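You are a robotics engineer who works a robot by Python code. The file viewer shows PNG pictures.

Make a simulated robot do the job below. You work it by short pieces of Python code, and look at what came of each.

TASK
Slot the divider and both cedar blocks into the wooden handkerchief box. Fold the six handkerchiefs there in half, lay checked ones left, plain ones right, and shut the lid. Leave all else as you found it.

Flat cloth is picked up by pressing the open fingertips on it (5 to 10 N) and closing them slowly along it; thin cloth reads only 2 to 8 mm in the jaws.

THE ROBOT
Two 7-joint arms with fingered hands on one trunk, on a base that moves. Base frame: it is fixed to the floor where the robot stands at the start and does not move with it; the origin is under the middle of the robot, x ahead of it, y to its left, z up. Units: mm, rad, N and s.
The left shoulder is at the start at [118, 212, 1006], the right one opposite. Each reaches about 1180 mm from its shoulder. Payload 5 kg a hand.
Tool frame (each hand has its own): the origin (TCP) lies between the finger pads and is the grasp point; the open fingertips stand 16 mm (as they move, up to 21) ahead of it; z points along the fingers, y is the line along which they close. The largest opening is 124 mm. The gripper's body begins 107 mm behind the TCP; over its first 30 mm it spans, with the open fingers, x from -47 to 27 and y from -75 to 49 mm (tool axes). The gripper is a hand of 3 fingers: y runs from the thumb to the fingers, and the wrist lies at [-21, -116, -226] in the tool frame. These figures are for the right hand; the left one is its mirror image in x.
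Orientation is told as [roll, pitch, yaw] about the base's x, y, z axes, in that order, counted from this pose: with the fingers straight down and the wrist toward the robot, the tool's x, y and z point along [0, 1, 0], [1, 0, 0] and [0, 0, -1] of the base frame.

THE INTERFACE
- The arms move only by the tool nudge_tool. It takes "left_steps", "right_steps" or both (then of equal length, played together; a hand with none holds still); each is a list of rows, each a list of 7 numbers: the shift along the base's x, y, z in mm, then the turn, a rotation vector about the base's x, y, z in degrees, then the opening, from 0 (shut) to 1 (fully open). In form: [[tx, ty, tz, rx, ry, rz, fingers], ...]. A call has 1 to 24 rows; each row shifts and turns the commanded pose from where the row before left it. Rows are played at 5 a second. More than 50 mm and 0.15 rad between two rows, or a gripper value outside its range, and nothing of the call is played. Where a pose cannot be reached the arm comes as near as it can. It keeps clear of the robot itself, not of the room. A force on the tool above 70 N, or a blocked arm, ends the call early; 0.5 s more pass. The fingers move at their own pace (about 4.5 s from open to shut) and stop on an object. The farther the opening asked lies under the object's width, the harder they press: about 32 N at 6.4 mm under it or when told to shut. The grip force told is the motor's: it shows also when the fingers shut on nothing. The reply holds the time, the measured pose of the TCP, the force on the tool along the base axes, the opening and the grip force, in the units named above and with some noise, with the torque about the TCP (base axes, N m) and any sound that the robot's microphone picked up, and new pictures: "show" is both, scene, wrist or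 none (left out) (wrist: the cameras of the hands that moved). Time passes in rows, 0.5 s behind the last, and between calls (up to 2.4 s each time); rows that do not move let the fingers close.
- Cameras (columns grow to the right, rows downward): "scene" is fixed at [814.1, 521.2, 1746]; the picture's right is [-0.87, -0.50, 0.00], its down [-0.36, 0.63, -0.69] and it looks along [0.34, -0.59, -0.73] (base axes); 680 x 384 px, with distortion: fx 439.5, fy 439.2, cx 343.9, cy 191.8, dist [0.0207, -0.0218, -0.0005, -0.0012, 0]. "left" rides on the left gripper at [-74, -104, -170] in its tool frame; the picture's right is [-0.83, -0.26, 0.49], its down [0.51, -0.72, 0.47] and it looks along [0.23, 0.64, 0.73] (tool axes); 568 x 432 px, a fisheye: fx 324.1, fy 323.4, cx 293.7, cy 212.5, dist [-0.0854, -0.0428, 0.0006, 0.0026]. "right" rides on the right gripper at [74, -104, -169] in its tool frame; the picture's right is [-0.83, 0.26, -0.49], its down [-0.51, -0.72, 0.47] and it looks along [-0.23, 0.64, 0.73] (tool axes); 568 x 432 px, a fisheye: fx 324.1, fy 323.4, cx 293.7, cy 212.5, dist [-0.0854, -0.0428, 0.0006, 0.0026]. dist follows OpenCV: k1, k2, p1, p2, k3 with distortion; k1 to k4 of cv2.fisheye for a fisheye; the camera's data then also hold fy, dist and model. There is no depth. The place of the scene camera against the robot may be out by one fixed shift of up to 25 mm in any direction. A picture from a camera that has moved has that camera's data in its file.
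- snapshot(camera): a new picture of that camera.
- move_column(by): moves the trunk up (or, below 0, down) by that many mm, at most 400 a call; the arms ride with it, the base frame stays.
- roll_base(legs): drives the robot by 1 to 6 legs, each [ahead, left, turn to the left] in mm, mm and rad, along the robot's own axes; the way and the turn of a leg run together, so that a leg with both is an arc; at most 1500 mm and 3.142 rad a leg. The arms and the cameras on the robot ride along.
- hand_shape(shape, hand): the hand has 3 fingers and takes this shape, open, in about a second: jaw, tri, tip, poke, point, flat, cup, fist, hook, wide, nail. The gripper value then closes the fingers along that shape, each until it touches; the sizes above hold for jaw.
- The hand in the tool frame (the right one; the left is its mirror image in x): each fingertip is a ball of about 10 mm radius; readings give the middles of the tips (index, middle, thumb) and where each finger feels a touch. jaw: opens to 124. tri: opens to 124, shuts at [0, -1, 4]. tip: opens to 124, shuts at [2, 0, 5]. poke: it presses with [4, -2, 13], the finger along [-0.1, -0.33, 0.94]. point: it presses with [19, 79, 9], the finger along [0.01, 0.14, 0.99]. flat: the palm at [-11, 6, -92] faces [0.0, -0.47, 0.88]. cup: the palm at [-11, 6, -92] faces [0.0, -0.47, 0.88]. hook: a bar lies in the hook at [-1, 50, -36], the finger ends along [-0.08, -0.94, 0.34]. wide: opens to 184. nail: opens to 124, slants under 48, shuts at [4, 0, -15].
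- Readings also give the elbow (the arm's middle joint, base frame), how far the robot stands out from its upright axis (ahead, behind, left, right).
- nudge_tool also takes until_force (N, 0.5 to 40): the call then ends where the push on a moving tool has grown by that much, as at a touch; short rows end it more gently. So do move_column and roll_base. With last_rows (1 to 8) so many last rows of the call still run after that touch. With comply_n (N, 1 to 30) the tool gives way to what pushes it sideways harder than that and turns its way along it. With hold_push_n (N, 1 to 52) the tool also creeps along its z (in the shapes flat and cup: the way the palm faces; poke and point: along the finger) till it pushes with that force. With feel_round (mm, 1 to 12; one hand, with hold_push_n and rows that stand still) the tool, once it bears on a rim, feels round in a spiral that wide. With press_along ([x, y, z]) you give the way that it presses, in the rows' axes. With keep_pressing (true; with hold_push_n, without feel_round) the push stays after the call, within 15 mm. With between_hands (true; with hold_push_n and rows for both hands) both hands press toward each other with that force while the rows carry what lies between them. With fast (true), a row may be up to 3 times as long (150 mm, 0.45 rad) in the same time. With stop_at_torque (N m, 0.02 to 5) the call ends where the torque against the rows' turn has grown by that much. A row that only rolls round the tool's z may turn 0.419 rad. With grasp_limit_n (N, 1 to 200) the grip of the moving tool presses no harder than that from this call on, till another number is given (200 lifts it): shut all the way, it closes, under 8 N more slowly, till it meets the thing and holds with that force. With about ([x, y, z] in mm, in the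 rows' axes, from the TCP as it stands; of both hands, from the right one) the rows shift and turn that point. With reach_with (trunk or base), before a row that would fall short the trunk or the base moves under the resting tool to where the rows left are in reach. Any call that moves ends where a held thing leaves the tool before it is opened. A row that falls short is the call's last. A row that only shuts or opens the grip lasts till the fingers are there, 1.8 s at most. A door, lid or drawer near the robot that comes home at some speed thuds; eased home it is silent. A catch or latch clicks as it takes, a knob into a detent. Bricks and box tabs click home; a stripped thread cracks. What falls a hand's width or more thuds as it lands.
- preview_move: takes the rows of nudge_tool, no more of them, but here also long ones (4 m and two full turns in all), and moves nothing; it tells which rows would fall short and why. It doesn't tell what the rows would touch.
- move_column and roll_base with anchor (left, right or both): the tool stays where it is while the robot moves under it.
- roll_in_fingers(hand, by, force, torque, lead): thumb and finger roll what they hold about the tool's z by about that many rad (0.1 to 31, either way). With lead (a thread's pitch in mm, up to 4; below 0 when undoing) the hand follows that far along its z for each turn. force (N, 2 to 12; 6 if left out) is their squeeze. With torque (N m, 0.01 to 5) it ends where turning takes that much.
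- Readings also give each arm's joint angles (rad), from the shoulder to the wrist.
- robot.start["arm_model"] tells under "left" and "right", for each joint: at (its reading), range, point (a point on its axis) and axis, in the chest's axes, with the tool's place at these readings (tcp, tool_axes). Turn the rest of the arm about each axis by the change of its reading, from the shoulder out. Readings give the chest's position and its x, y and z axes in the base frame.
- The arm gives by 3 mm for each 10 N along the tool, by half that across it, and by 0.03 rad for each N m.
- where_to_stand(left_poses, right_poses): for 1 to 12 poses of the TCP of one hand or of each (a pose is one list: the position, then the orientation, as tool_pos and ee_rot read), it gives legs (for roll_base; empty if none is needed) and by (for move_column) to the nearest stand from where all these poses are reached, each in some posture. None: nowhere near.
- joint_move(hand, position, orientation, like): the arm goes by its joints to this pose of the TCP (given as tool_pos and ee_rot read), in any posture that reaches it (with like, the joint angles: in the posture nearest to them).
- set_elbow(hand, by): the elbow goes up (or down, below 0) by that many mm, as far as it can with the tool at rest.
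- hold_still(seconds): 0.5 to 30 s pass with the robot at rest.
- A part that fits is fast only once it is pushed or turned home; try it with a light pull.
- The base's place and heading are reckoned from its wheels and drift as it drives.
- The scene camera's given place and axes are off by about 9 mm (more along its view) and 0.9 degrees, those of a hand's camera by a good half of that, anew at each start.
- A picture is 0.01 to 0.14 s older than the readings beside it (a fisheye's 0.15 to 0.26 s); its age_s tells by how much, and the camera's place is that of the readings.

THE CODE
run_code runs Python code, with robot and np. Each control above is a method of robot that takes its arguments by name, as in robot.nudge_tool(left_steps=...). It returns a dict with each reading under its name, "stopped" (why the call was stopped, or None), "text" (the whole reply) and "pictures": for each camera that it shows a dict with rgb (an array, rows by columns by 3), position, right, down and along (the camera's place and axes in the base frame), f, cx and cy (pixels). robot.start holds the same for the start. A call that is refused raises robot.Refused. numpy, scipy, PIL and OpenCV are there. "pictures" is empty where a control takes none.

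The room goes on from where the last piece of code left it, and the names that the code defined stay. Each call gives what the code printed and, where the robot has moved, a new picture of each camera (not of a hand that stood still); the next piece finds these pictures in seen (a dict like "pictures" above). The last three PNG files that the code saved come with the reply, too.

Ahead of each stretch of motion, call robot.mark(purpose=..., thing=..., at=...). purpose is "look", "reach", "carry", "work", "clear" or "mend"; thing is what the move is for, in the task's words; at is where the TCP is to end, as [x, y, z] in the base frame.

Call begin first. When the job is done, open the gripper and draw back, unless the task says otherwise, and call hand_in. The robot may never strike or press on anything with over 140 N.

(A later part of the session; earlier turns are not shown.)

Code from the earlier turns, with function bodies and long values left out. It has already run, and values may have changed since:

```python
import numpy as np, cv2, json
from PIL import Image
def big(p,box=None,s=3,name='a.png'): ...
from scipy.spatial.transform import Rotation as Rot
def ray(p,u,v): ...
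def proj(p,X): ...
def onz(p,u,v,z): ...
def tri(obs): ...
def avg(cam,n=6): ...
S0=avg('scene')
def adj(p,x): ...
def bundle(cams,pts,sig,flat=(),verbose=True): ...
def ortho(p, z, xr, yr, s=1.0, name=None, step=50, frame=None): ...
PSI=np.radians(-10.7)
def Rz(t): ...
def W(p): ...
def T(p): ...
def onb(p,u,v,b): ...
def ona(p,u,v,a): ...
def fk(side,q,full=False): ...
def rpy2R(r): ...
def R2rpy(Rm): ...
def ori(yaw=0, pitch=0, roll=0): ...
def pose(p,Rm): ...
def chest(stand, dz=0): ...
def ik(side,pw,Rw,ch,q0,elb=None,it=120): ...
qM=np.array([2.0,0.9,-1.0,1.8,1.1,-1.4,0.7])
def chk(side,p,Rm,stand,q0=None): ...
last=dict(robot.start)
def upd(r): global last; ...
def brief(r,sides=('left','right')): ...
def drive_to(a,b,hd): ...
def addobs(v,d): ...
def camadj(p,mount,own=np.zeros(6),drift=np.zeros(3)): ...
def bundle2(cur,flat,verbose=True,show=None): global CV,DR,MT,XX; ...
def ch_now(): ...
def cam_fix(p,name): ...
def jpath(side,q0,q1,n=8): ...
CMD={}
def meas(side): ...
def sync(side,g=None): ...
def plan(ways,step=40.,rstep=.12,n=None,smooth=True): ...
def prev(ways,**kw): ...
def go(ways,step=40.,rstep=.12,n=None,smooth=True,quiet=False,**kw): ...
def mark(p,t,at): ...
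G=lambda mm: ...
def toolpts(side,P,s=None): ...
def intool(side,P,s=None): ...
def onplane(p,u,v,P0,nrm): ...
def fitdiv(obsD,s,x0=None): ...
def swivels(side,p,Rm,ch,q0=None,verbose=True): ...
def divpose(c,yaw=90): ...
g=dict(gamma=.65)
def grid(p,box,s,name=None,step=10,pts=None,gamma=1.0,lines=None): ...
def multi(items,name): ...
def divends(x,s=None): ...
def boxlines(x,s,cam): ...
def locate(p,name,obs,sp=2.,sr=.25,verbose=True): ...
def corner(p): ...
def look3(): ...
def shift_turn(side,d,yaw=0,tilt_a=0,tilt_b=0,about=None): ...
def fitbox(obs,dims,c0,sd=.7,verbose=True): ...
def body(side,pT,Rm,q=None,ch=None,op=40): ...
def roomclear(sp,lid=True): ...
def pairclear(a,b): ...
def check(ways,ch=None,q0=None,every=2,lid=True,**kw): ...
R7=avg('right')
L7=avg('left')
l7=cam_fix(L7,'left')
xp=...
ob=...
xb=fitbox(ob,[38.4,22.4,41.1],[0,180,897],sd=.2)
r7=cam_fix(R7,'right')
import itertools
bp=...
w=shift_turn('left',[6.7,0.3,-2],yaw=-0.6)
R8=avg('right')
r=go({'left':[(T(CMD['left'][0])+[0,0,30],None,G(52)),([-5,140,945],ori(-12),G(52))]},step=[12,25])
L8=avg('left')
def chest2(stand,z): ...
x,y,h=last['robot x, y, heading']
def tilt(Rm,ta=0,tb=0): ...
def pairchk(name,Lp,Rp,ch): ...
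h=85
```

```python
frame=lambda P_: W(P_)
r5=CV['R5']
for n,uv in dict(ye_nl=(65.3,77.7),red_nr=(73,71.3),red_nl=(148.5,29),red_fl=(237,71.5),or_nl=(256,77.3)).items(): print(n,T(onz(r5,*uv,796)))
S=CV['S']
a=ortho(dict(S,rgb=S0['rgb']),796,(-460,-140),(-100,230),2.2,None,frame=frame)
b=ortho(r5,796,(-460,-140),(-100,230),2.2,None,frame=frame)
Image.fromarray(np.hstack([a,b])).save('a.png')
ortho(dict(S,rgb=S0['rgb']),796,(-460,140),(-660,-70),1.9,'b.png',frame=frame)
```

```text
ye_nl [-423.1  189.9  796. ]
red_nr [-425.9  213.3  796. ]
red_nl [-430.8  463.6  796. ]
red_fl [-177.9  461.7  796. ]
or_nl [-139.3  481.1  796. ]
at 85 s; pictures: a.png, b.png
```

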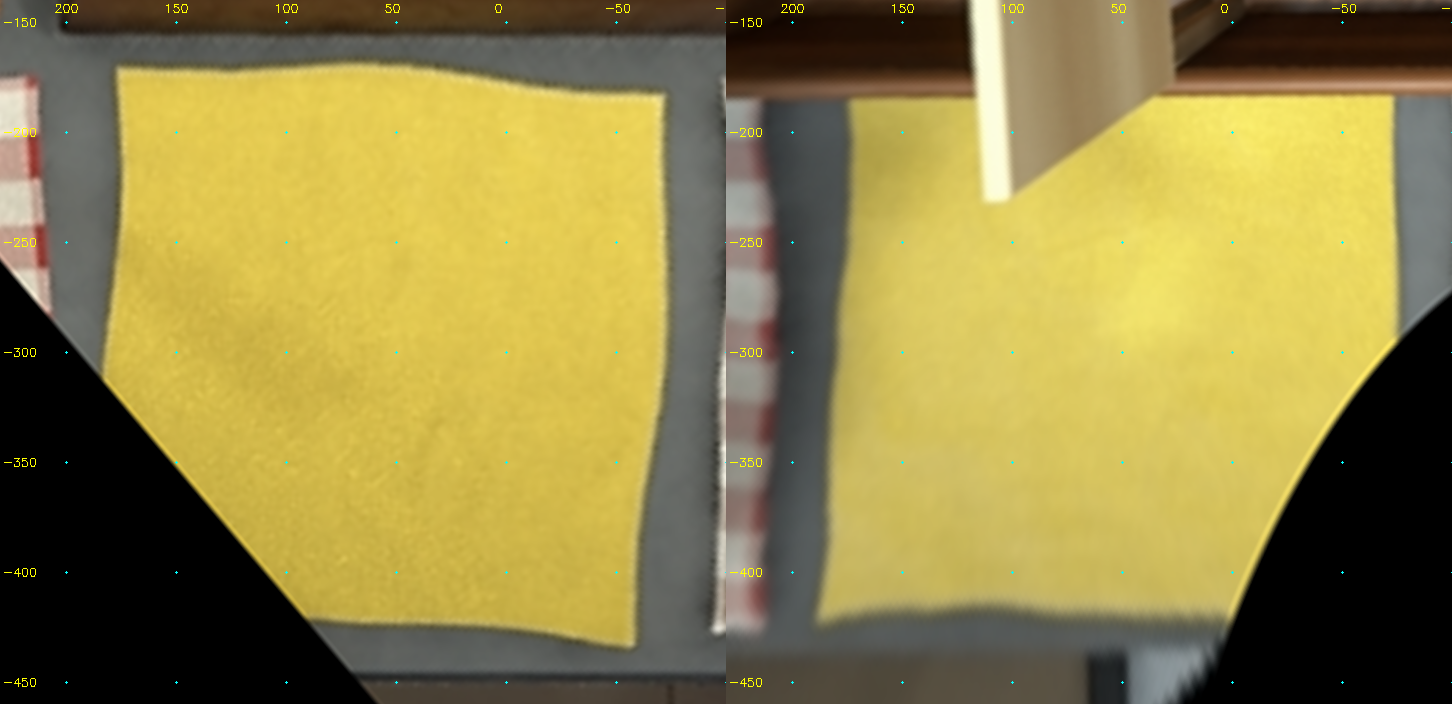

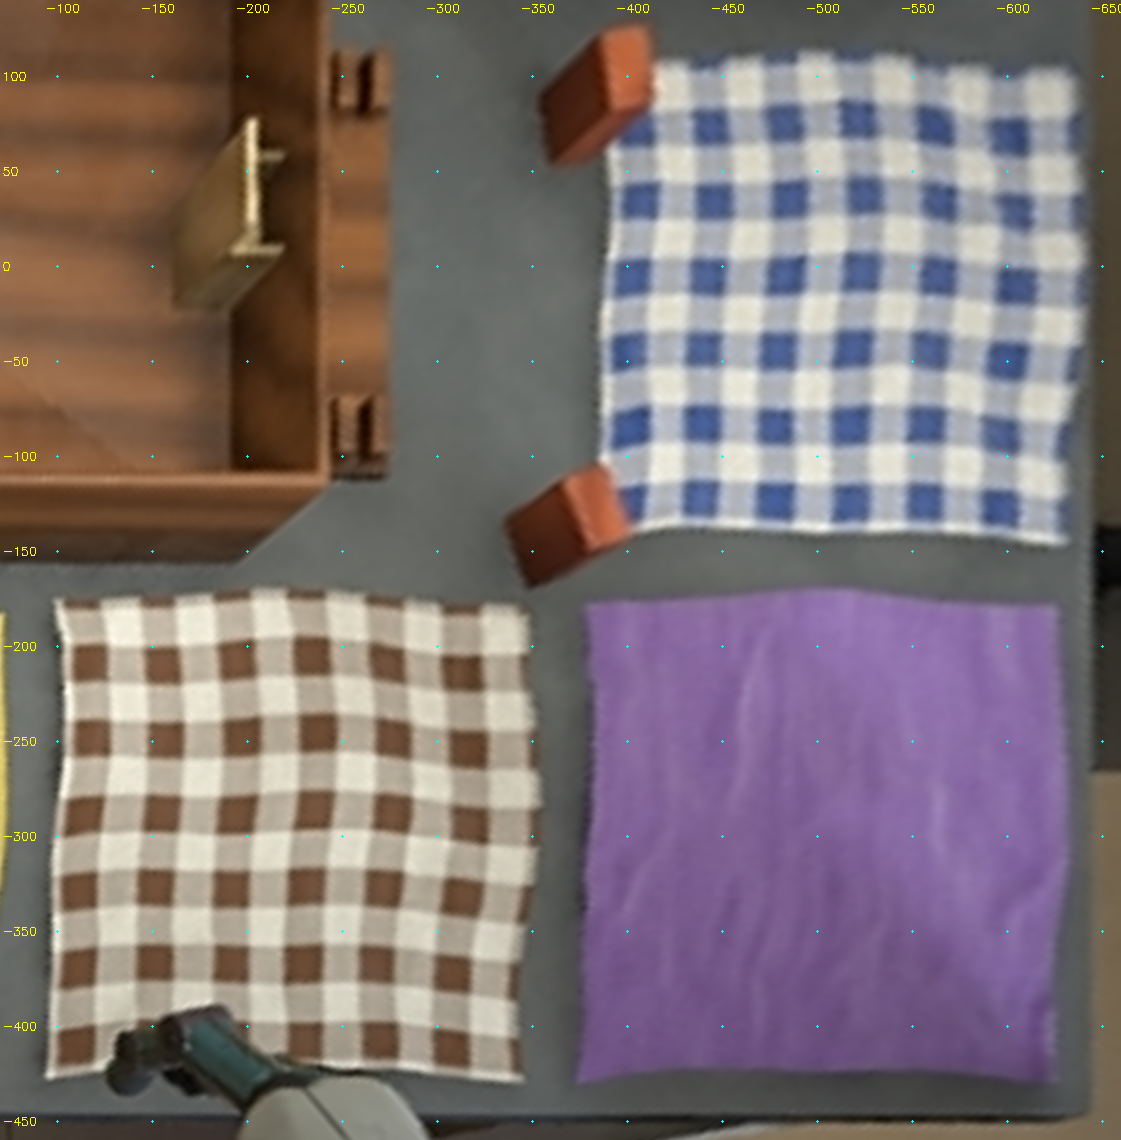

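```python
mark('reach','plain yellow handkerchief',[-211,51,810])
try:
    r=upd(robot.hand_shape(shape='jaw',hand='both'))
except robot.Refused as ex:
    print(ex)
    r=upd(robot.hand_shape(shape='jaw',hand='left'));r=upd(robot.hand_shape(shape='jaw',hand='right'))
r=upd(robot.move_column(by=80));brief(r);print(r['chest position'],r['chest axes'],r['left_shape'],r['right_shape'])
sync('left',1.);sync('right',1.)
OP=46
ways={'left':[([-110,90,960],ori(-55),G(OP)),([-211,50,865],ori(-94,-1),G(OP))],'right':[([-250,-200,980],ori(68),G(OP)),([-381,64,865],ori(86,-1),G(OP))]}
check(ways,step=36,every=3);prev(ways,step=36)
```

```text
no such shape or hand
t 88.2 stopped: None
  l T [  -4.1  140.6 1022.6] rpy [ -0.1  -0.2 -11.6] F [ 0.3  0.1 -0.1] open 116.9 grip 0.1 elb [-475.  379. 1079.] q [1.68, 1.01, -0.8, 1.73, 1.16, -1.37, 0.35]
  r T [  -9.7 -501.9 1078.8] rpy [ 0.1 -0.1 39.6] F [0.4 0.2 0.4] open 116.3 grip 0.0 elb [-402. -768. 1048.] q [1.67, 0.81, -0.58, 1.66, 1.31, -1.57, -0.07]
[553.0, -15.8, 1184.0] [[0.8374, -0.1514, -0.5253], [0.178, 0.984, 0.0], [0.5169, -0.0935, 0.8509]] jaw jaw
0 (518, 11, 1) l e0 elb[-480, 382, 1078] {} | r e0 elb[-406, -770, 1040] {}
3 (437, 1, 1) l e0 elb[-495, 390, 1074] {} | r e0 elb[-411, -765, 1019] {}
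6 (347, 1, 1) l e0 elb[-509, 397, 1070] {'left': (38, 17)} | r e0 elb[-402, -744, 996] {}
9 (261, 1, 1) l e0 elb[-522, 402, 1065] {'left': (33, 17)} | r e0 elb[-383, -705, 972] {}
12 (184, 1, 1) l e0 elb[-532, 405, 1058] {'left': (30, 17)} | r e0 elb[-359, -648, 948] {}
15 (129, 1, 1) l e0 elb[-539, 406, 1049] {'left': (29, 17)} | r e0 elb[-342, -576, 923] {}
18 (102, 7, 7) l e0 elb[-544, 405, 1038] {'left': (30, 17)} | r e0 elb[-336, -497, 901] {}
20 (86, 11, 7) l e0 elb[-547, 403, 1029] {'left': (32, 17)} | r e0 elb[-340, -442, 890] {'table': (30, 17)}
21 rows; every row is in reach
left fingertips at the last pose, as now bent (base frame): [[1103.0, 91.0, 861.0], [1126.0, 84.0, 860.0], [1148.0, 227.0, 866.0]]
right fingertips at the last pose, as now bent (base frame): [[976.0, 275.0, 861.0], [999.0, 270.0, 860.0], [947.0, 134.0, 866.0]]
at 88 s; pictures: scene, right, left
```

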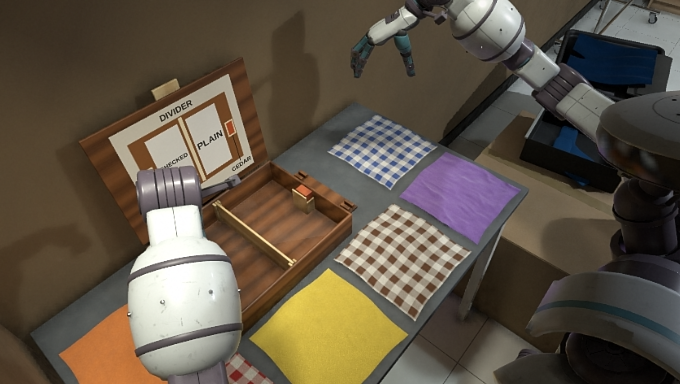

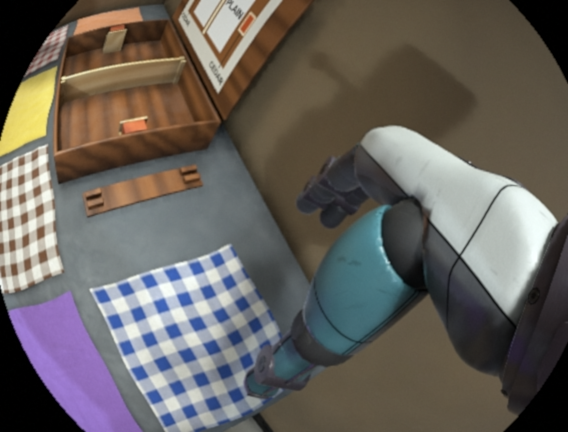

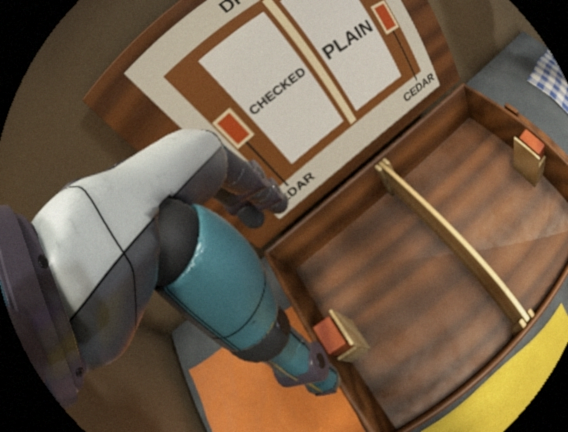

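```python
r=upd(robot.set_elbow(hand='right',by=110));brief(r,['right'])
ways={'left':[([-130,85,965],ori(-58),G(OP)),([-211,50,880],ori(-94,-1),G(OP))],'right':[([-250,-200,985],ori(68),G(OP)),([-381,64,880],ori(86,-1),G(OP))]}
check(ways,step=36,every=5)
r=go(ways,step=36)
LA=avg('left');RA=avg('right');SA=avg('scene')
def orthos(cams,ar,br,s,name,z=796,marks=()):
    ims=[]
    for c in cams:
        im=ortho(c,z,ar,br,s,None,frame=frame)
        for m in marks: cv2.drawMarker(im,(int(round((br[1]-m[1])*s)),int(round((ar[1]-m[0])*s))),(255,0,255),cv2.MARKER_CROSS,13,1)
        ims.append(im)
    Image.fromarray(np.hstack(ims)).save(name)
orthos([cam_fix(LA,'left'),cam_fix(RA,'right')],(-460,-140),(-100,230),2.2,'a.png',marks=[(-211,51),(-381,63)])
```

```text
t 92.1 stopped: None
  r T [ -10.5 -501.8 1079.3] rpy [ 0.  -0.1 39.6] F [ 0.1 -0.1  0.2] open 116.3 grip 0.1 elb [-437. -820. 1157.] q [2.01, 0.99, -1.14, 1.66, 1.56, -1.27, -0.03]
0 (519, 11, 1) l e0 elb[-483, 383, 1079] {} | r e0 elb[-441, -823, 1154] {}
5 (368, 1, 1) l e0 elb[-515, 401, 1074] {'left': (34, 17)} | r e0 elb[-432, -815, 1139] {}
10 (218, 1, 1) l e0 elb[-537, 409, 1067] {'left': (26, 17)} | r e0 elb[-374, -757, 1115] {}
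15 (112, 1, 1) l e0 elb[-545, 410, 1055] {'left': (25, 17)} | r e0 elb[-301, -636, 1081] {}
20 (86, 11, 7) l e0 elb[-545, 403, 1034] {'left': (32, 17)} | r e0 elb[-269, -476, 1040] {}
t 97.6 stopped: None
  l T [-212.    50.4  881.6] rpy [ -0.2   1.4 -94.3] F [0.1 0.4 0.1] open 45.4 grip 0.1 elb [-543.  403. 1032.] q [1.38, 1.11, -0.78, 1.94, 1.83, -1.41, -0.96]
  r T [-381.2   65.3  880.5] rpy [-0.1  0.9 86.1] F [0.3 0.2 0.3] open 44.8 grip 0.0 elb [-268. -475. 1043.] q [1.84, 0.16, -1.48, 2.06, 1.1, -1.15, 0.41]
   | left joints allow a turn about the tool's z of: [2.443, -1.222]
   | right joints allow a turn about the tool's z of: [2.269, -1.745]
at 98 s; pictures: scene, right, left, a.png
```

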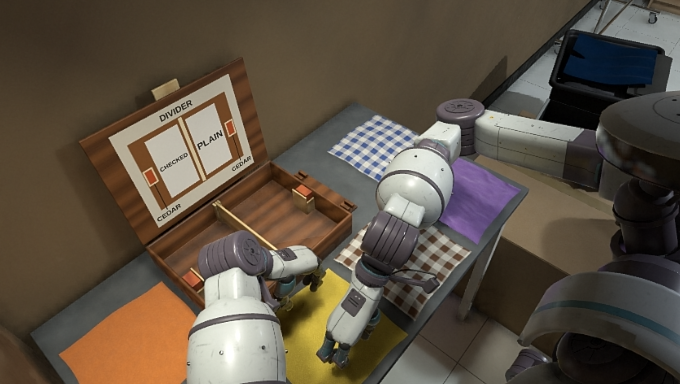

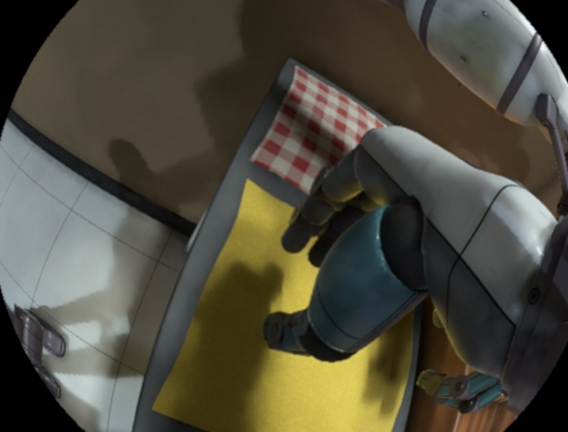

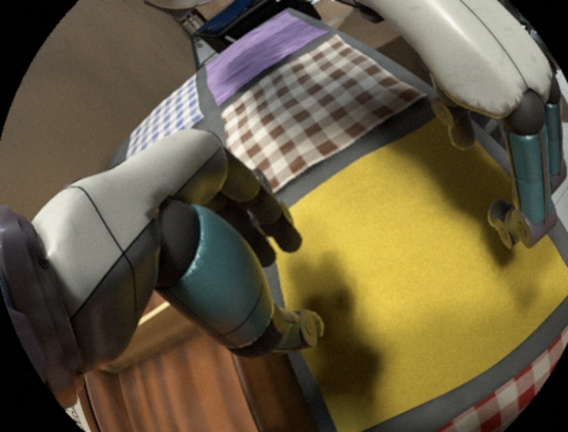

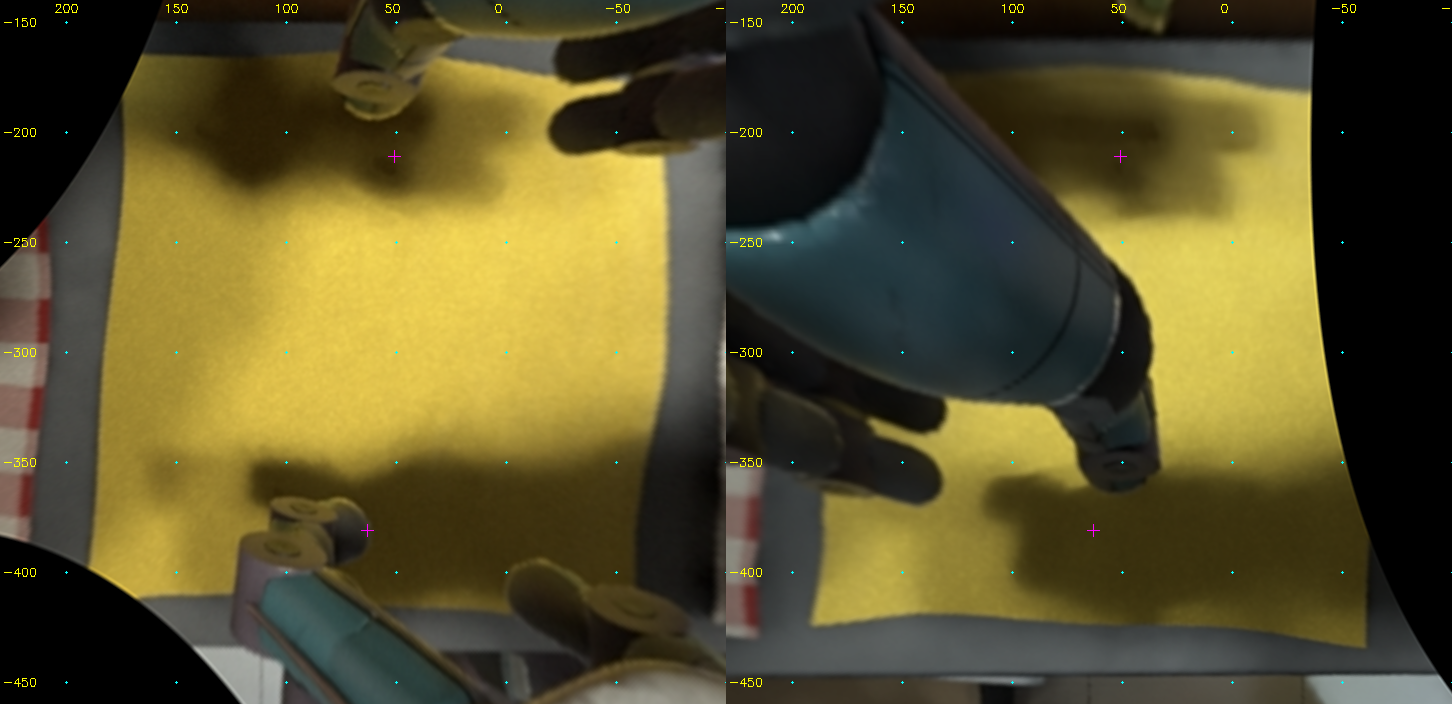

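```python
rA=cam_fix(RA,'right')
for z in(0,100,200): print(z,[T(onz(rA,*uv,z)).round() for uv in[(62,345),(58,390),(20,308)]])
r=go({'left':[([-211,47.5,830],None,None),([-211,47.5,818],None,None)],'right':[([-381,66.5,830],None,None),([-381,66.5,818],None,None)]},step=[18,6],quiet=True)
r=go({'left':[(None,None,None)],'right':[(None,None,None)]},n=[5],hold_push_n=7)
print(r['left_fingertips'],r['right_fingertips'])
LA=avg('left');RA=avg('right')
orthos([cam_fix(LA,'left'),cam_fix(RA,'right')],(-460,-140),(-100,230),2.2,'a.png',z=806,marks=[(-211,51),(-381,63)])
```

```text
0 [array([-718., -112.,    0.]), array([-710., -320.,    0.]), array([-950., -120.,    0.])]
100 [array([-693., -104.,  100.]), array([-686., -293.,  100.]), array([-903., -112.,  100.])]
200 [array([-669.,  -96.,  200.]), array([-662., -265.,  200.]), array([-857., -103.,  200.])]
t 100.6 stopped: None
  l T [-212.3   47.5  813.3] rpy [ -0.1   1.  -94.5] F [ 0.6 -0.4  6.2] open 45.6 grip 0.0 elb [-553.  397. 1008.] q [1.28, 1.09, -0.81, 1.91, 1.77, -1.34, -1.03]
  r T [-381.3   68.5  817.3] rpy [ 0.   0.3 86.1] F [ 0.1 -0.3  7.3] open 46.1 grip 0.1 elb [-282. -480. 1001.] q [1.75, 0.17, -1.55, 2.03, 1.0, -1.09, 0.38]
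   | left_mean force: [0.12, -0.15, 3.69]
   | left_touch: [[-13.3, 34.1, 16.2], -, -]
   | right_mean force: [0.58, 0.04, 5.32]
   | right_touch: [[12.5, 34.4, 16.6], -, -]
   | left joints allow a turn about the tool's z of: [2.443, -1.047]
   | right joints allow a turn about the tool's z of: [2.269, -1.745]
[[-7.6, 31.6, 4.9], [16.7, 32.4, 4.5], [0.8, -34.9, 3.9]] [[8.0, 32.1, 5.3], [-15.9, 33.5, 5.7], [-0.2, -33.6, 4.3]]
at 101 s; pictures: scene, right, left, a.png
```

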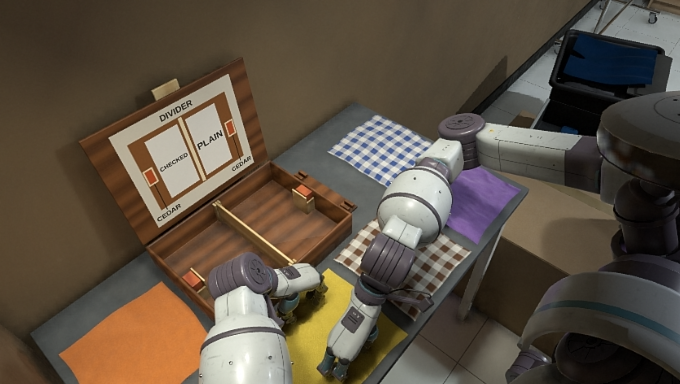

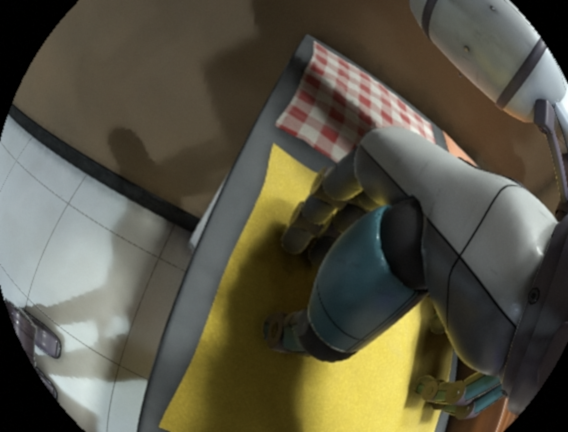

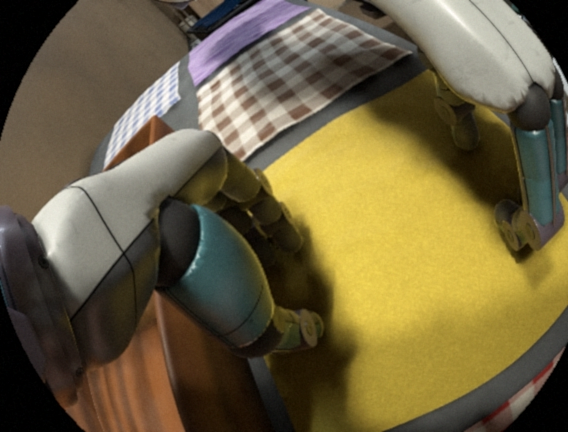

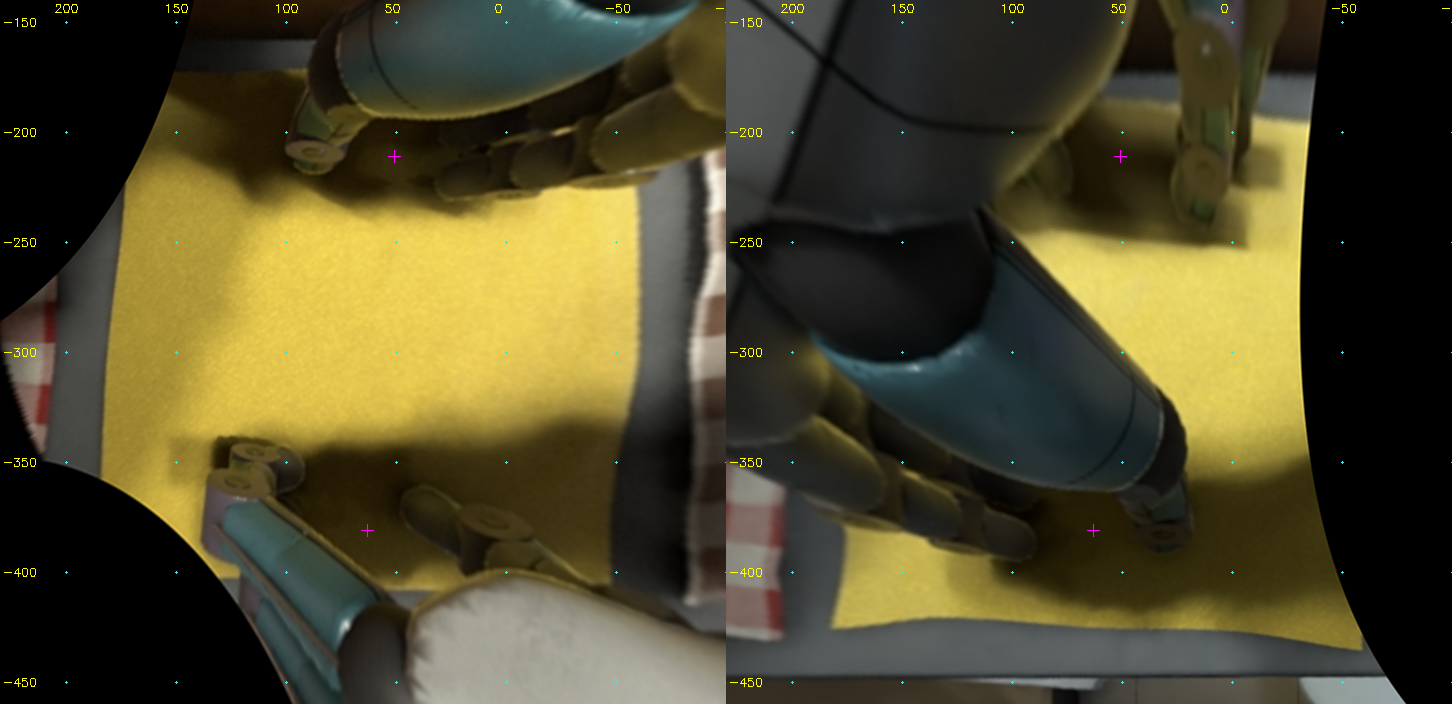

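```python
mark('work','plain yellow handkerchief',[-211,47,813])
r=go({'left':[(None,ori(-94,-3.8),None),(None,None,None)],'right':[(None,ori(86,-3.8),None),(None,None,None)]},n=[2,3],hold_push_n=8)
print(r['left_wrist_torque'],r['right_wrist_torque'])
```

```text
t 101.8 stopped: None
  l T [-212.3   47.   814.9] rpy [  0.1   3.3 -93.9] F [ 0.5 -0.6  7.8] open 45.5 grip 0.1 elb [-548.  397. 1009.] q [1.3, 1.08, -0.82, 1.92, 1.72, -1.35, -1.0]
  r T [-381.1   68.7  819.1] rpy [-0.1  3.7 86.1] F [1.8 0.4 8.6] open 46.2 grip 0.1 elb [-277. -465. 1012.] q [1.78, 0.14, -1.55, 2.0, 1.04, -1.14, 0.38]
   | left_mean force: [0.64, -0.71, 9.25]
   | left_touch: [[-13.4, 34.6, 15.8], -, -]
   | right_mean force: [1.35, 0.63, 9.67]
   | right_touch: [[13.9, 33.9, 16.1], -, -]
   | left joints allow a turn about the tool's z of: [2.443, -1.047]
   | right joints allow a turn about the tool's z of: [2.269, -1.396]
[-0.24, 0.14, -0.01] [0.25, 0.03, -0.02]
at 102 s; pictures: scene, right
```

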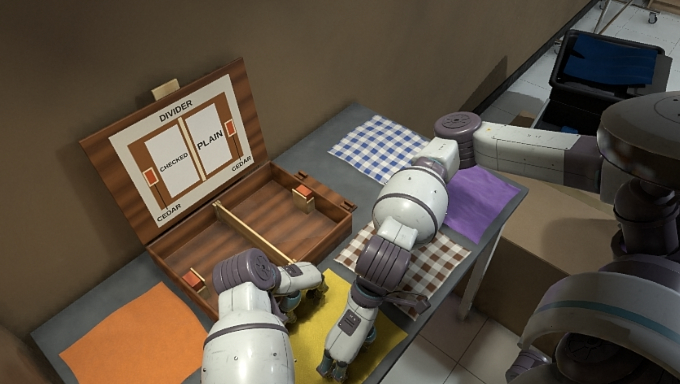

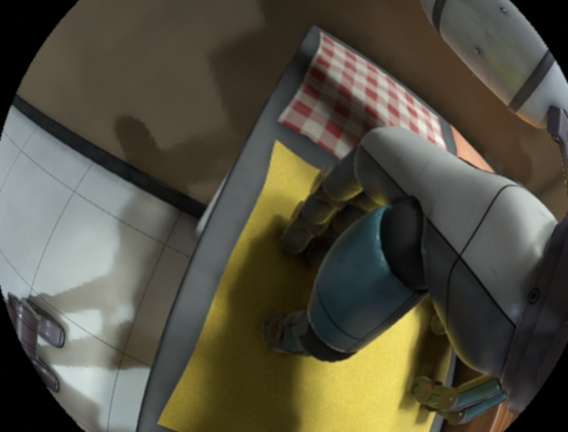

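```python
LA=avg('left');RA=avg('right');SA=avg('scene')
lA=cam_fix(LA,'left');rA=cam_fix(RA,'right')
print(last['left_fingertips'],last['right_fingertips'])
tr=toolpts('right',last['right_fingertips']);tl=toolpts('left',last['left_fingertips']);print(T(tr),T(tl))
grid(LA,(420,80,568,280),6.5,'a.png',gamma=.5,pts=proj(lA,tr))
grid(RA,(390,290,500,432),8,'b.png',gamma=.45,pts=proj(rA,tl))
multi([(LA,(240,190,350,370),6,dict(gamma=.45)),(RA,(240,190,350,370),6,dict(gamma=.45))],'c.png')
```

```text
[[-8.6, 32.9, 5.3], [16.7, 32.4, 4.5], [0.8, -34.9, 3.9]] [[9.4, 32.0, 5.7], [-15.3, 32.7, 5.2], [-0.2, -33.6, 4.3]]
[[-388.3  100.9  811.3]
 [-363.6   99.9  811.8]
 [-383.2   35.   817. ]] [[-223.1   15.1  807.7]
 [-197.8   13.8  808.6]
 [-209.1   81.9  813. ]]
at 102 s; pictures: a.png, b.png, c.png
```

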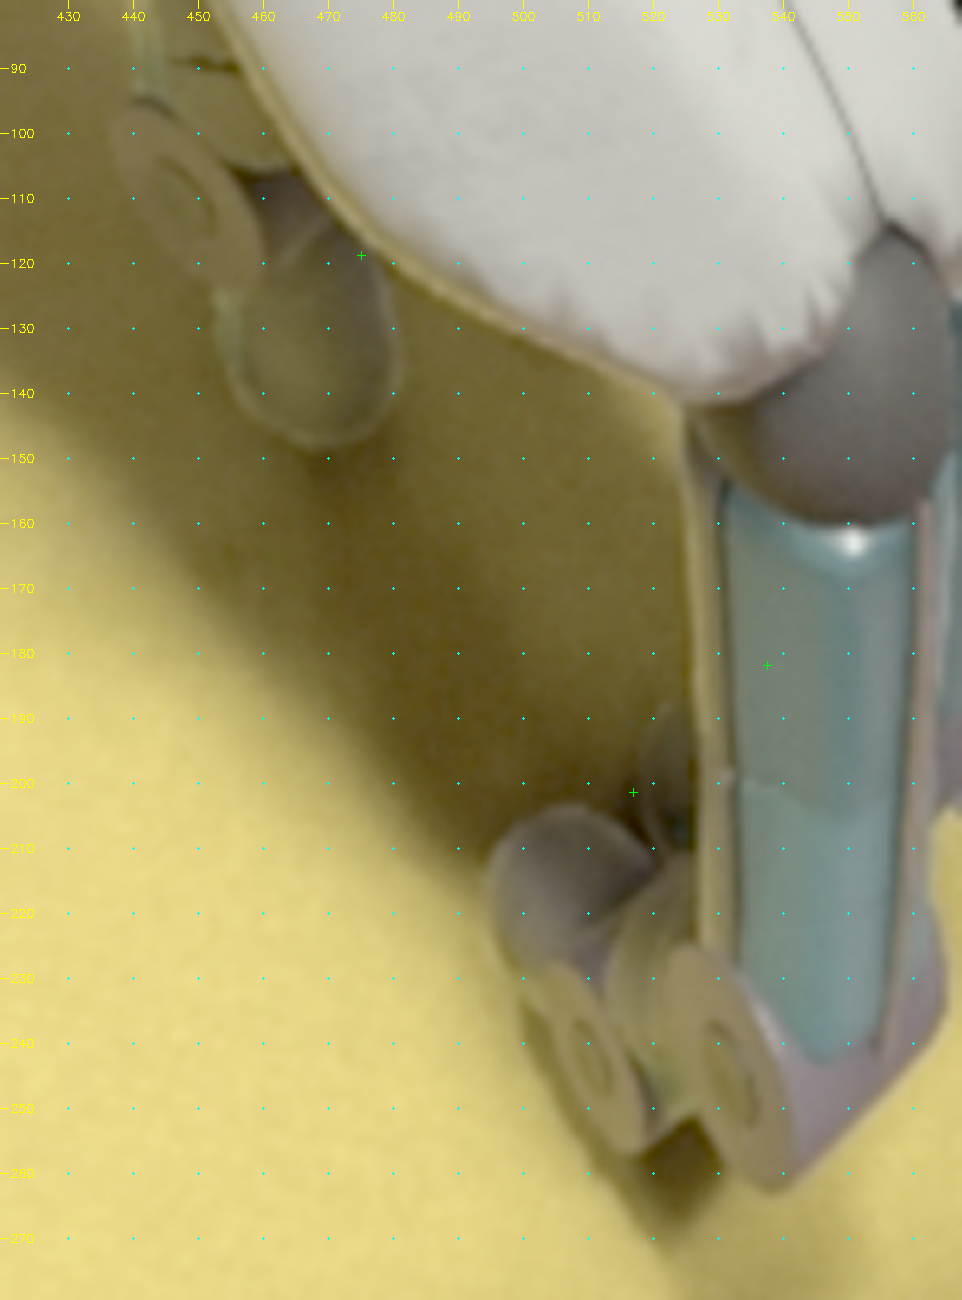

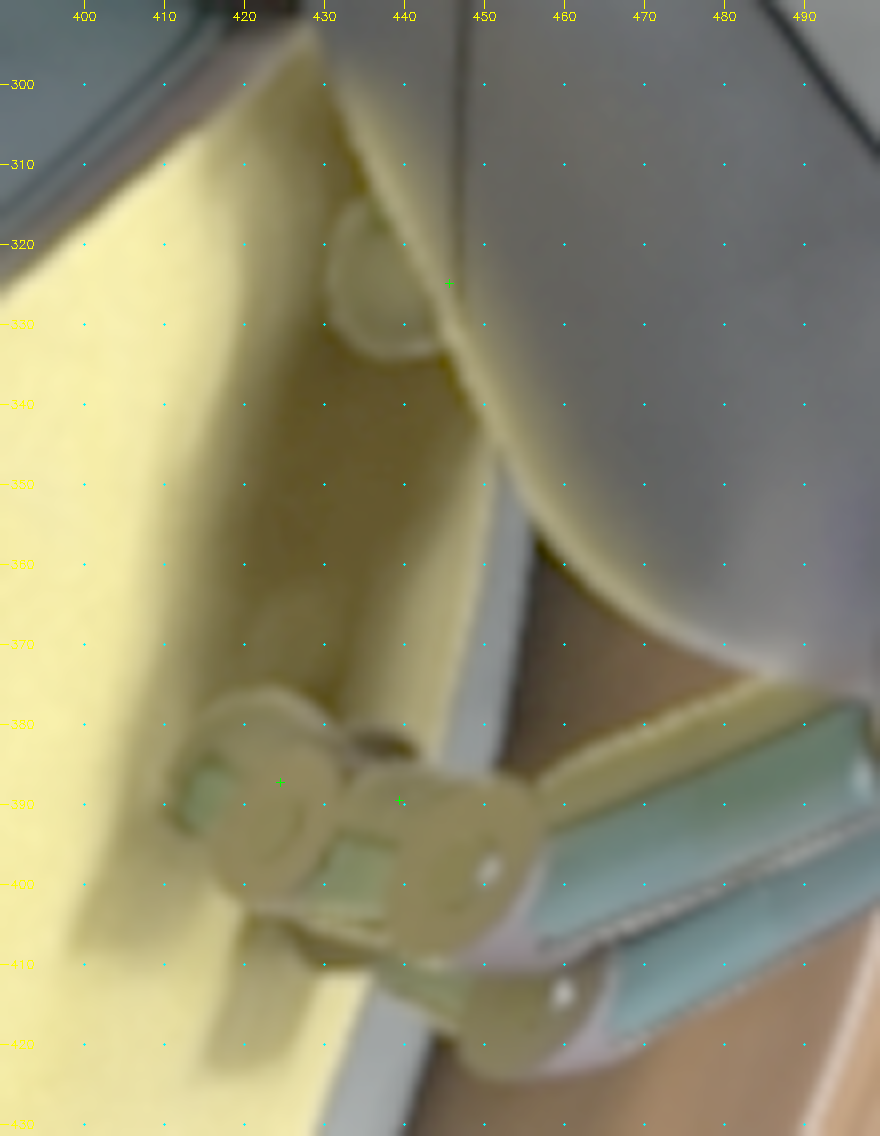

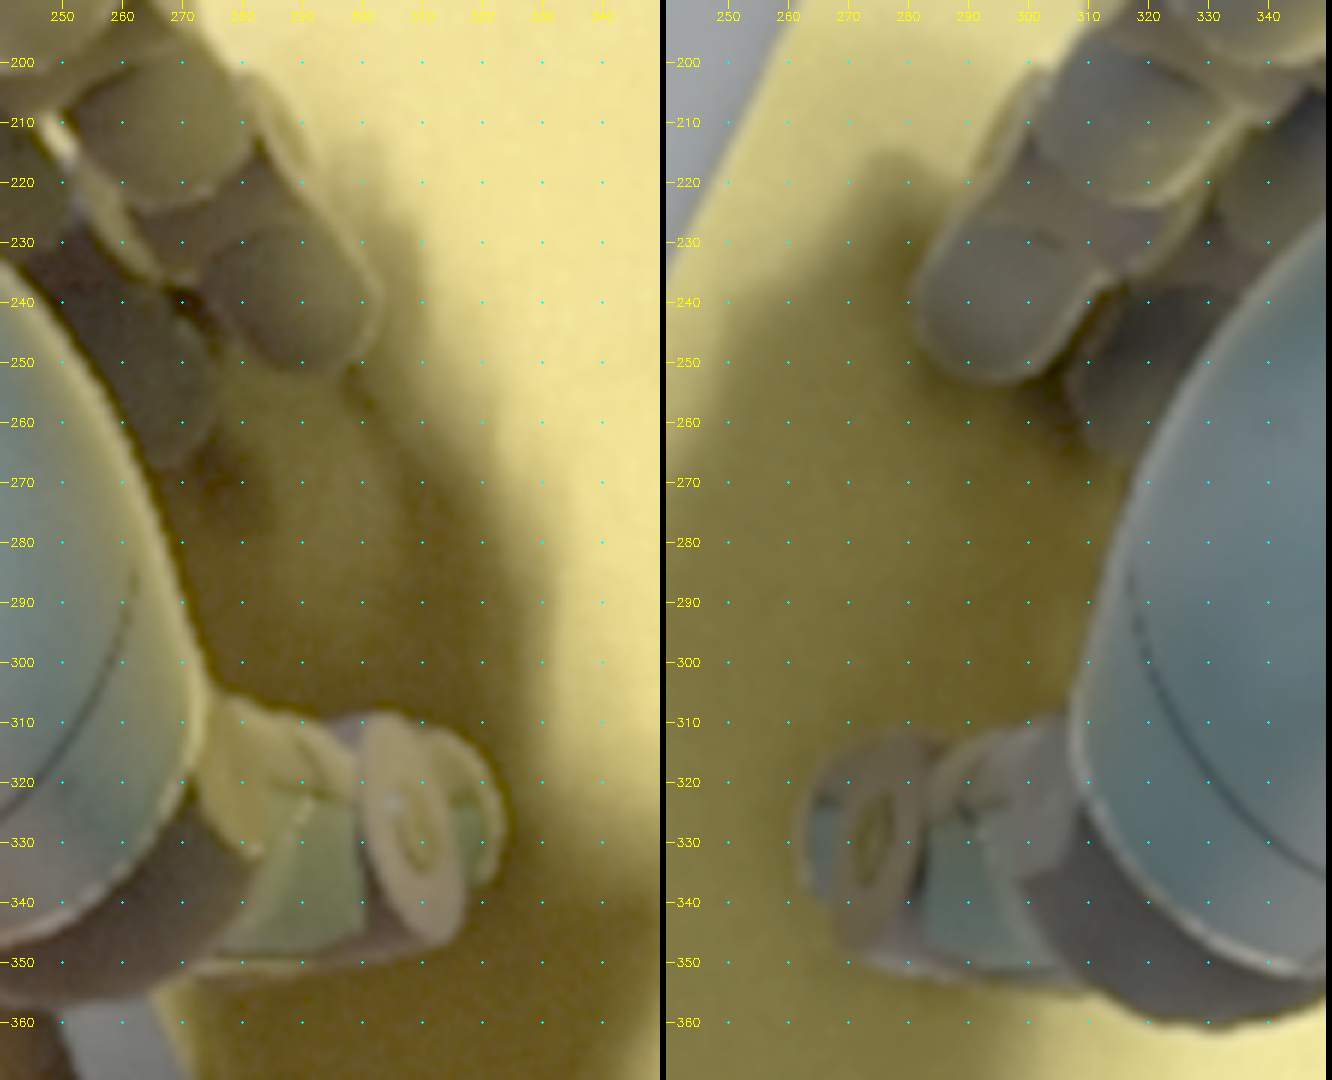

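```python
r=go({'left':[(None,ori(-94,2.5),None),(None,None,None)],'right':[(None,ori(86,2.5),None),(None,None,None)]},n=[3,4],hold_push_n=8)
print(r['left_wrist_torque'],r['right_wrist_torque'])
```

```text
t 103.5 stopped: None
  l T [-212.7   48.1  813.6] rpy [ -0.1  -1.1 -93.9] F [0.6 0.1 9. ] open 45.4 grip 0.1 elb [-558.  399. 1007.] q [1.26, 1.09, -0.79, 1.9, 1.8, -1.32, -1.06]
  r T [-381.6   67.8  817.5] rpy [ 0.  -1.3 86. ] F [ 0.8 -0.4  8.3] open 46.6 grip 0.1 elb [-286. -487.  995.] q [1.74, 0.18, -1.54, 2.04, 0.98, -1.07, 0.38]
   | left_mean force: [0.3, 0.03, 7.65]
   | left_touch: [-, -, [-4.4, -39.2, 15.9]]
   | right_mean force: [0.34, -0.56, 7.48]
   | right_touch: [-, -, [4.1, -38.8, 15.6]]
   | left joints allow a turn about the tool's z of: [2.443, -1.222]
   | right joints allow a turn about the tool's z of: [2.443, -2.094]
[0.36, -0.02, -0.04] [-0.34, 0.09, 0.04]
at 104 s; pictures: scene, right, left
```

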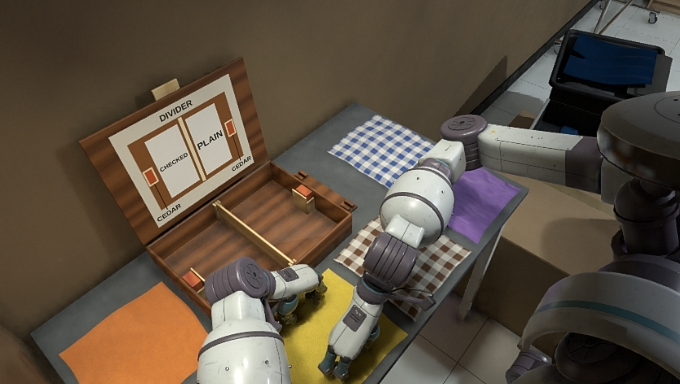

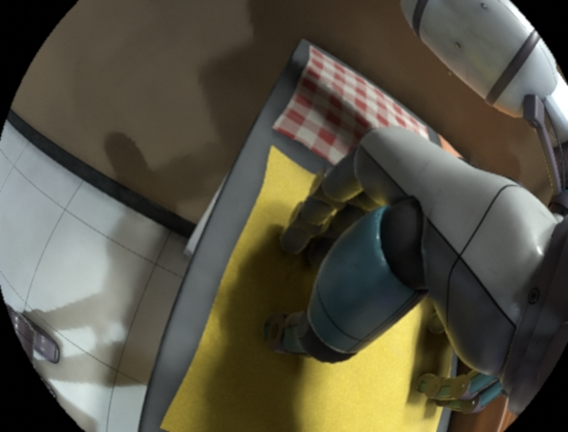

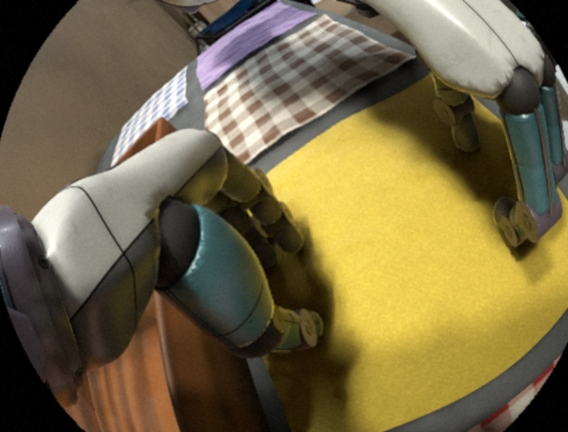

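```python
def go(ways,step=40.,rstep=.12,n=None,smooth=True,quiet=False,**kw):
    rows,ends=plan(ways,step,rstep,n,smooth);N=len(next(iter(rows.values())));k=int(np.ceil(N/24));cut=np.linspace(0,N,k+1).round().astype(int)
    for i in range(k):
        r=upd(robot.nudge_tool(**{s+'_steps':rows[s][cut[i]:cut[i+1]] for s in rows},**kw))
        if r['stopped'] or 'short' in r['text']:
            for s in rows: sync(s,rows[s][cut[i+1]-1][6])
            brief(r,list(rows));return r
    for s in rows:
        CMD[s]=list(ends[s])
        if 'comply_n' in kw: sync(s)
        elif 'hold_push_n' in kw: CMD[s][0]=np.r_[CMD[s][0][:2],meas(s)[0][2]-.3*max(0,last[s+'_ft_force'][2])]
    if not quiet: brief(r,list(rows))
    return r
CMD['left'][1]=ori(-94,2.0);CMD['right'][1]=ori(86,1.7)
r=go({'left':[(None,ori(-94,.5),None),(None,None,None)],'right':[(None,ori(86,.5),None),(None,None,None)]},n=[1,2],hold_push_n=8)
print(r['left_wrist_torque'],r['right_wrist_torque'])
both=all(str(r.get(s+'_touch','')).count('[')>=3 for s in('left','right'));print(both,r.get('left_touch'))
def pinch(op=OP,push=8,stp=4):
    gs=[G(v) for v in np.arange(op-stp,9,-stp)]+[0,0,0]
    w=[(None,None,g_) for g_ in gs]
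    return go({'left':w,'right':w},n=[1]*len(w),hold_push_n=push)
if both:
    r=pinch();print(r['left_fingertips'],r['right_fingertips'])
```

```text
t 104.5 stopped: None
  l T [-212.7   47.9  812.7] rpy [  0.   -0.2 -94. ] F [-0.5 -0.6  7.8] open 45.8 grip 0.1 elb [-556.  399. 1007.] q [1.27, 1.09, -0.79, 1.9, 1.78, -1.32, -1.05]
  r T [-381.5   68.   817.3] rpy [ 0.  -0.4 86.1] F [ 1.3 -0.1  7.5] open 45.4 grip 0.0 elb [-285. -483.  997.] q [1.74, 0.18, -1.54, 2.03, 0.99, -1.08, 0.38]
   | left_mean force: [0.23, -0.4, 7.42]
   | left_touch: [[-14.1, 34.0, 16.2], -, [-4.5, -38.7, 15.7]]
   | right_mean force: [1.23, -0.4, 7.59]
   | right_touch: [-, -, [5.5, -38.8, 16.0]]
   | left joints allow a turn about the tool's z of: [2.443, -1.222]
   | right joints allow a turn about the tool's z of: [2.269, -1.92]
[0.1, 0.08, -0.09] [-0.23, 0.1, 0.14]
False [[-14.1, 34.0, 16.2], None, [-4.5, -38.7, 15.7]]
at 105 s; pictures: scene
```

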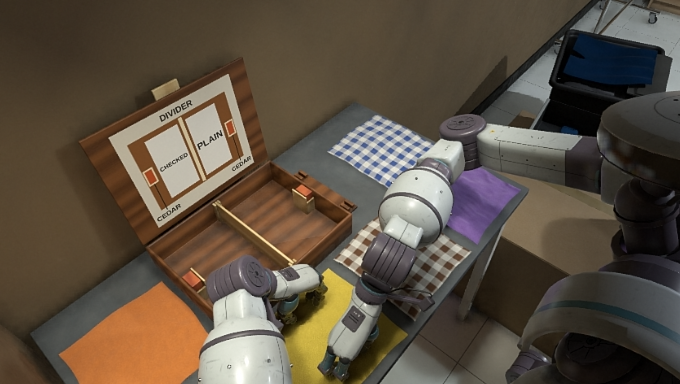

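```python
r=go({'left':[(None,ori(-94,.3),None)],'right':[(None,ori(86,-.1),None)]},n=[1],hold_push_n=8,quiet=True);print(r.get('left_touch'),r.get('right_touch'))
r=pinch();print(r['left_fingertips'],r['right_fingertips'])
LA=avg('left');RA=avg('right')
grid(LA,(200,60,568,400),3.5,'a.png',gamma=.6,step=20)
```

```text
[[-12.4, 33.9, 16.2], None, [-4.6, -37.9, 15.1]] [[13.0, 33.8, 16.5], None, [5.7, -39.2, 16.5]]
t 109.0 stopped: stopped in row 5 (left hand): the held thing left the tool; the commanded pose is now the measured one
  l T [-212.    48.3  813.2] rpy [ -0.3   0.  -93.9] F [0.4 1.4 7.9] open 26.8 grip 0.1 elb [-555.  398. 1006.] q [1.27, 1.09, -0.79, 1.9, 1.78, -1.33, -1.04]
  r T [-381.5   68.9  816.2] rpy [-0.1 -0.2 85.9] F [ 0.4 -0.3  2.8] open 19.8 grip 2.3 elb [-284. -481.  996.] q [1.74, 0.17, -1.54, 2.03, 0.98, -1.09, 0.38]
   | left_mean force: [0.28, -0.5, 7.13]
   | left_touch: [[-13.9, 24.9, 16.5], -, [-4.9, -33.5, 17.0]]
   | right_mean force: [0.55, 0.25, 7.43]
   | right_touch: [[12.8, 16.9, 15.4], -, [5.1, -19.9, 16.2]]
   | left joints allow a turn about the tool's z of: [2.443, -1.222]
   | right joints allow a turn about the tool's z of: [2.269, -1.92]
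   | stopped in row 5 (left hand): the held thing left the tool; the commanded pose is now the measured one
[[-7.5, 24.3, 5.4], [15.2, 23.4, 4.6], [0.3, -28.1, 3.8]] [[8.2, 17.3, 3.8], [-15.6, 20.1, 4.7], [-0.1, -16.2, 2.0]]
at 109 s; pictures: scene, right, left, a.png
```

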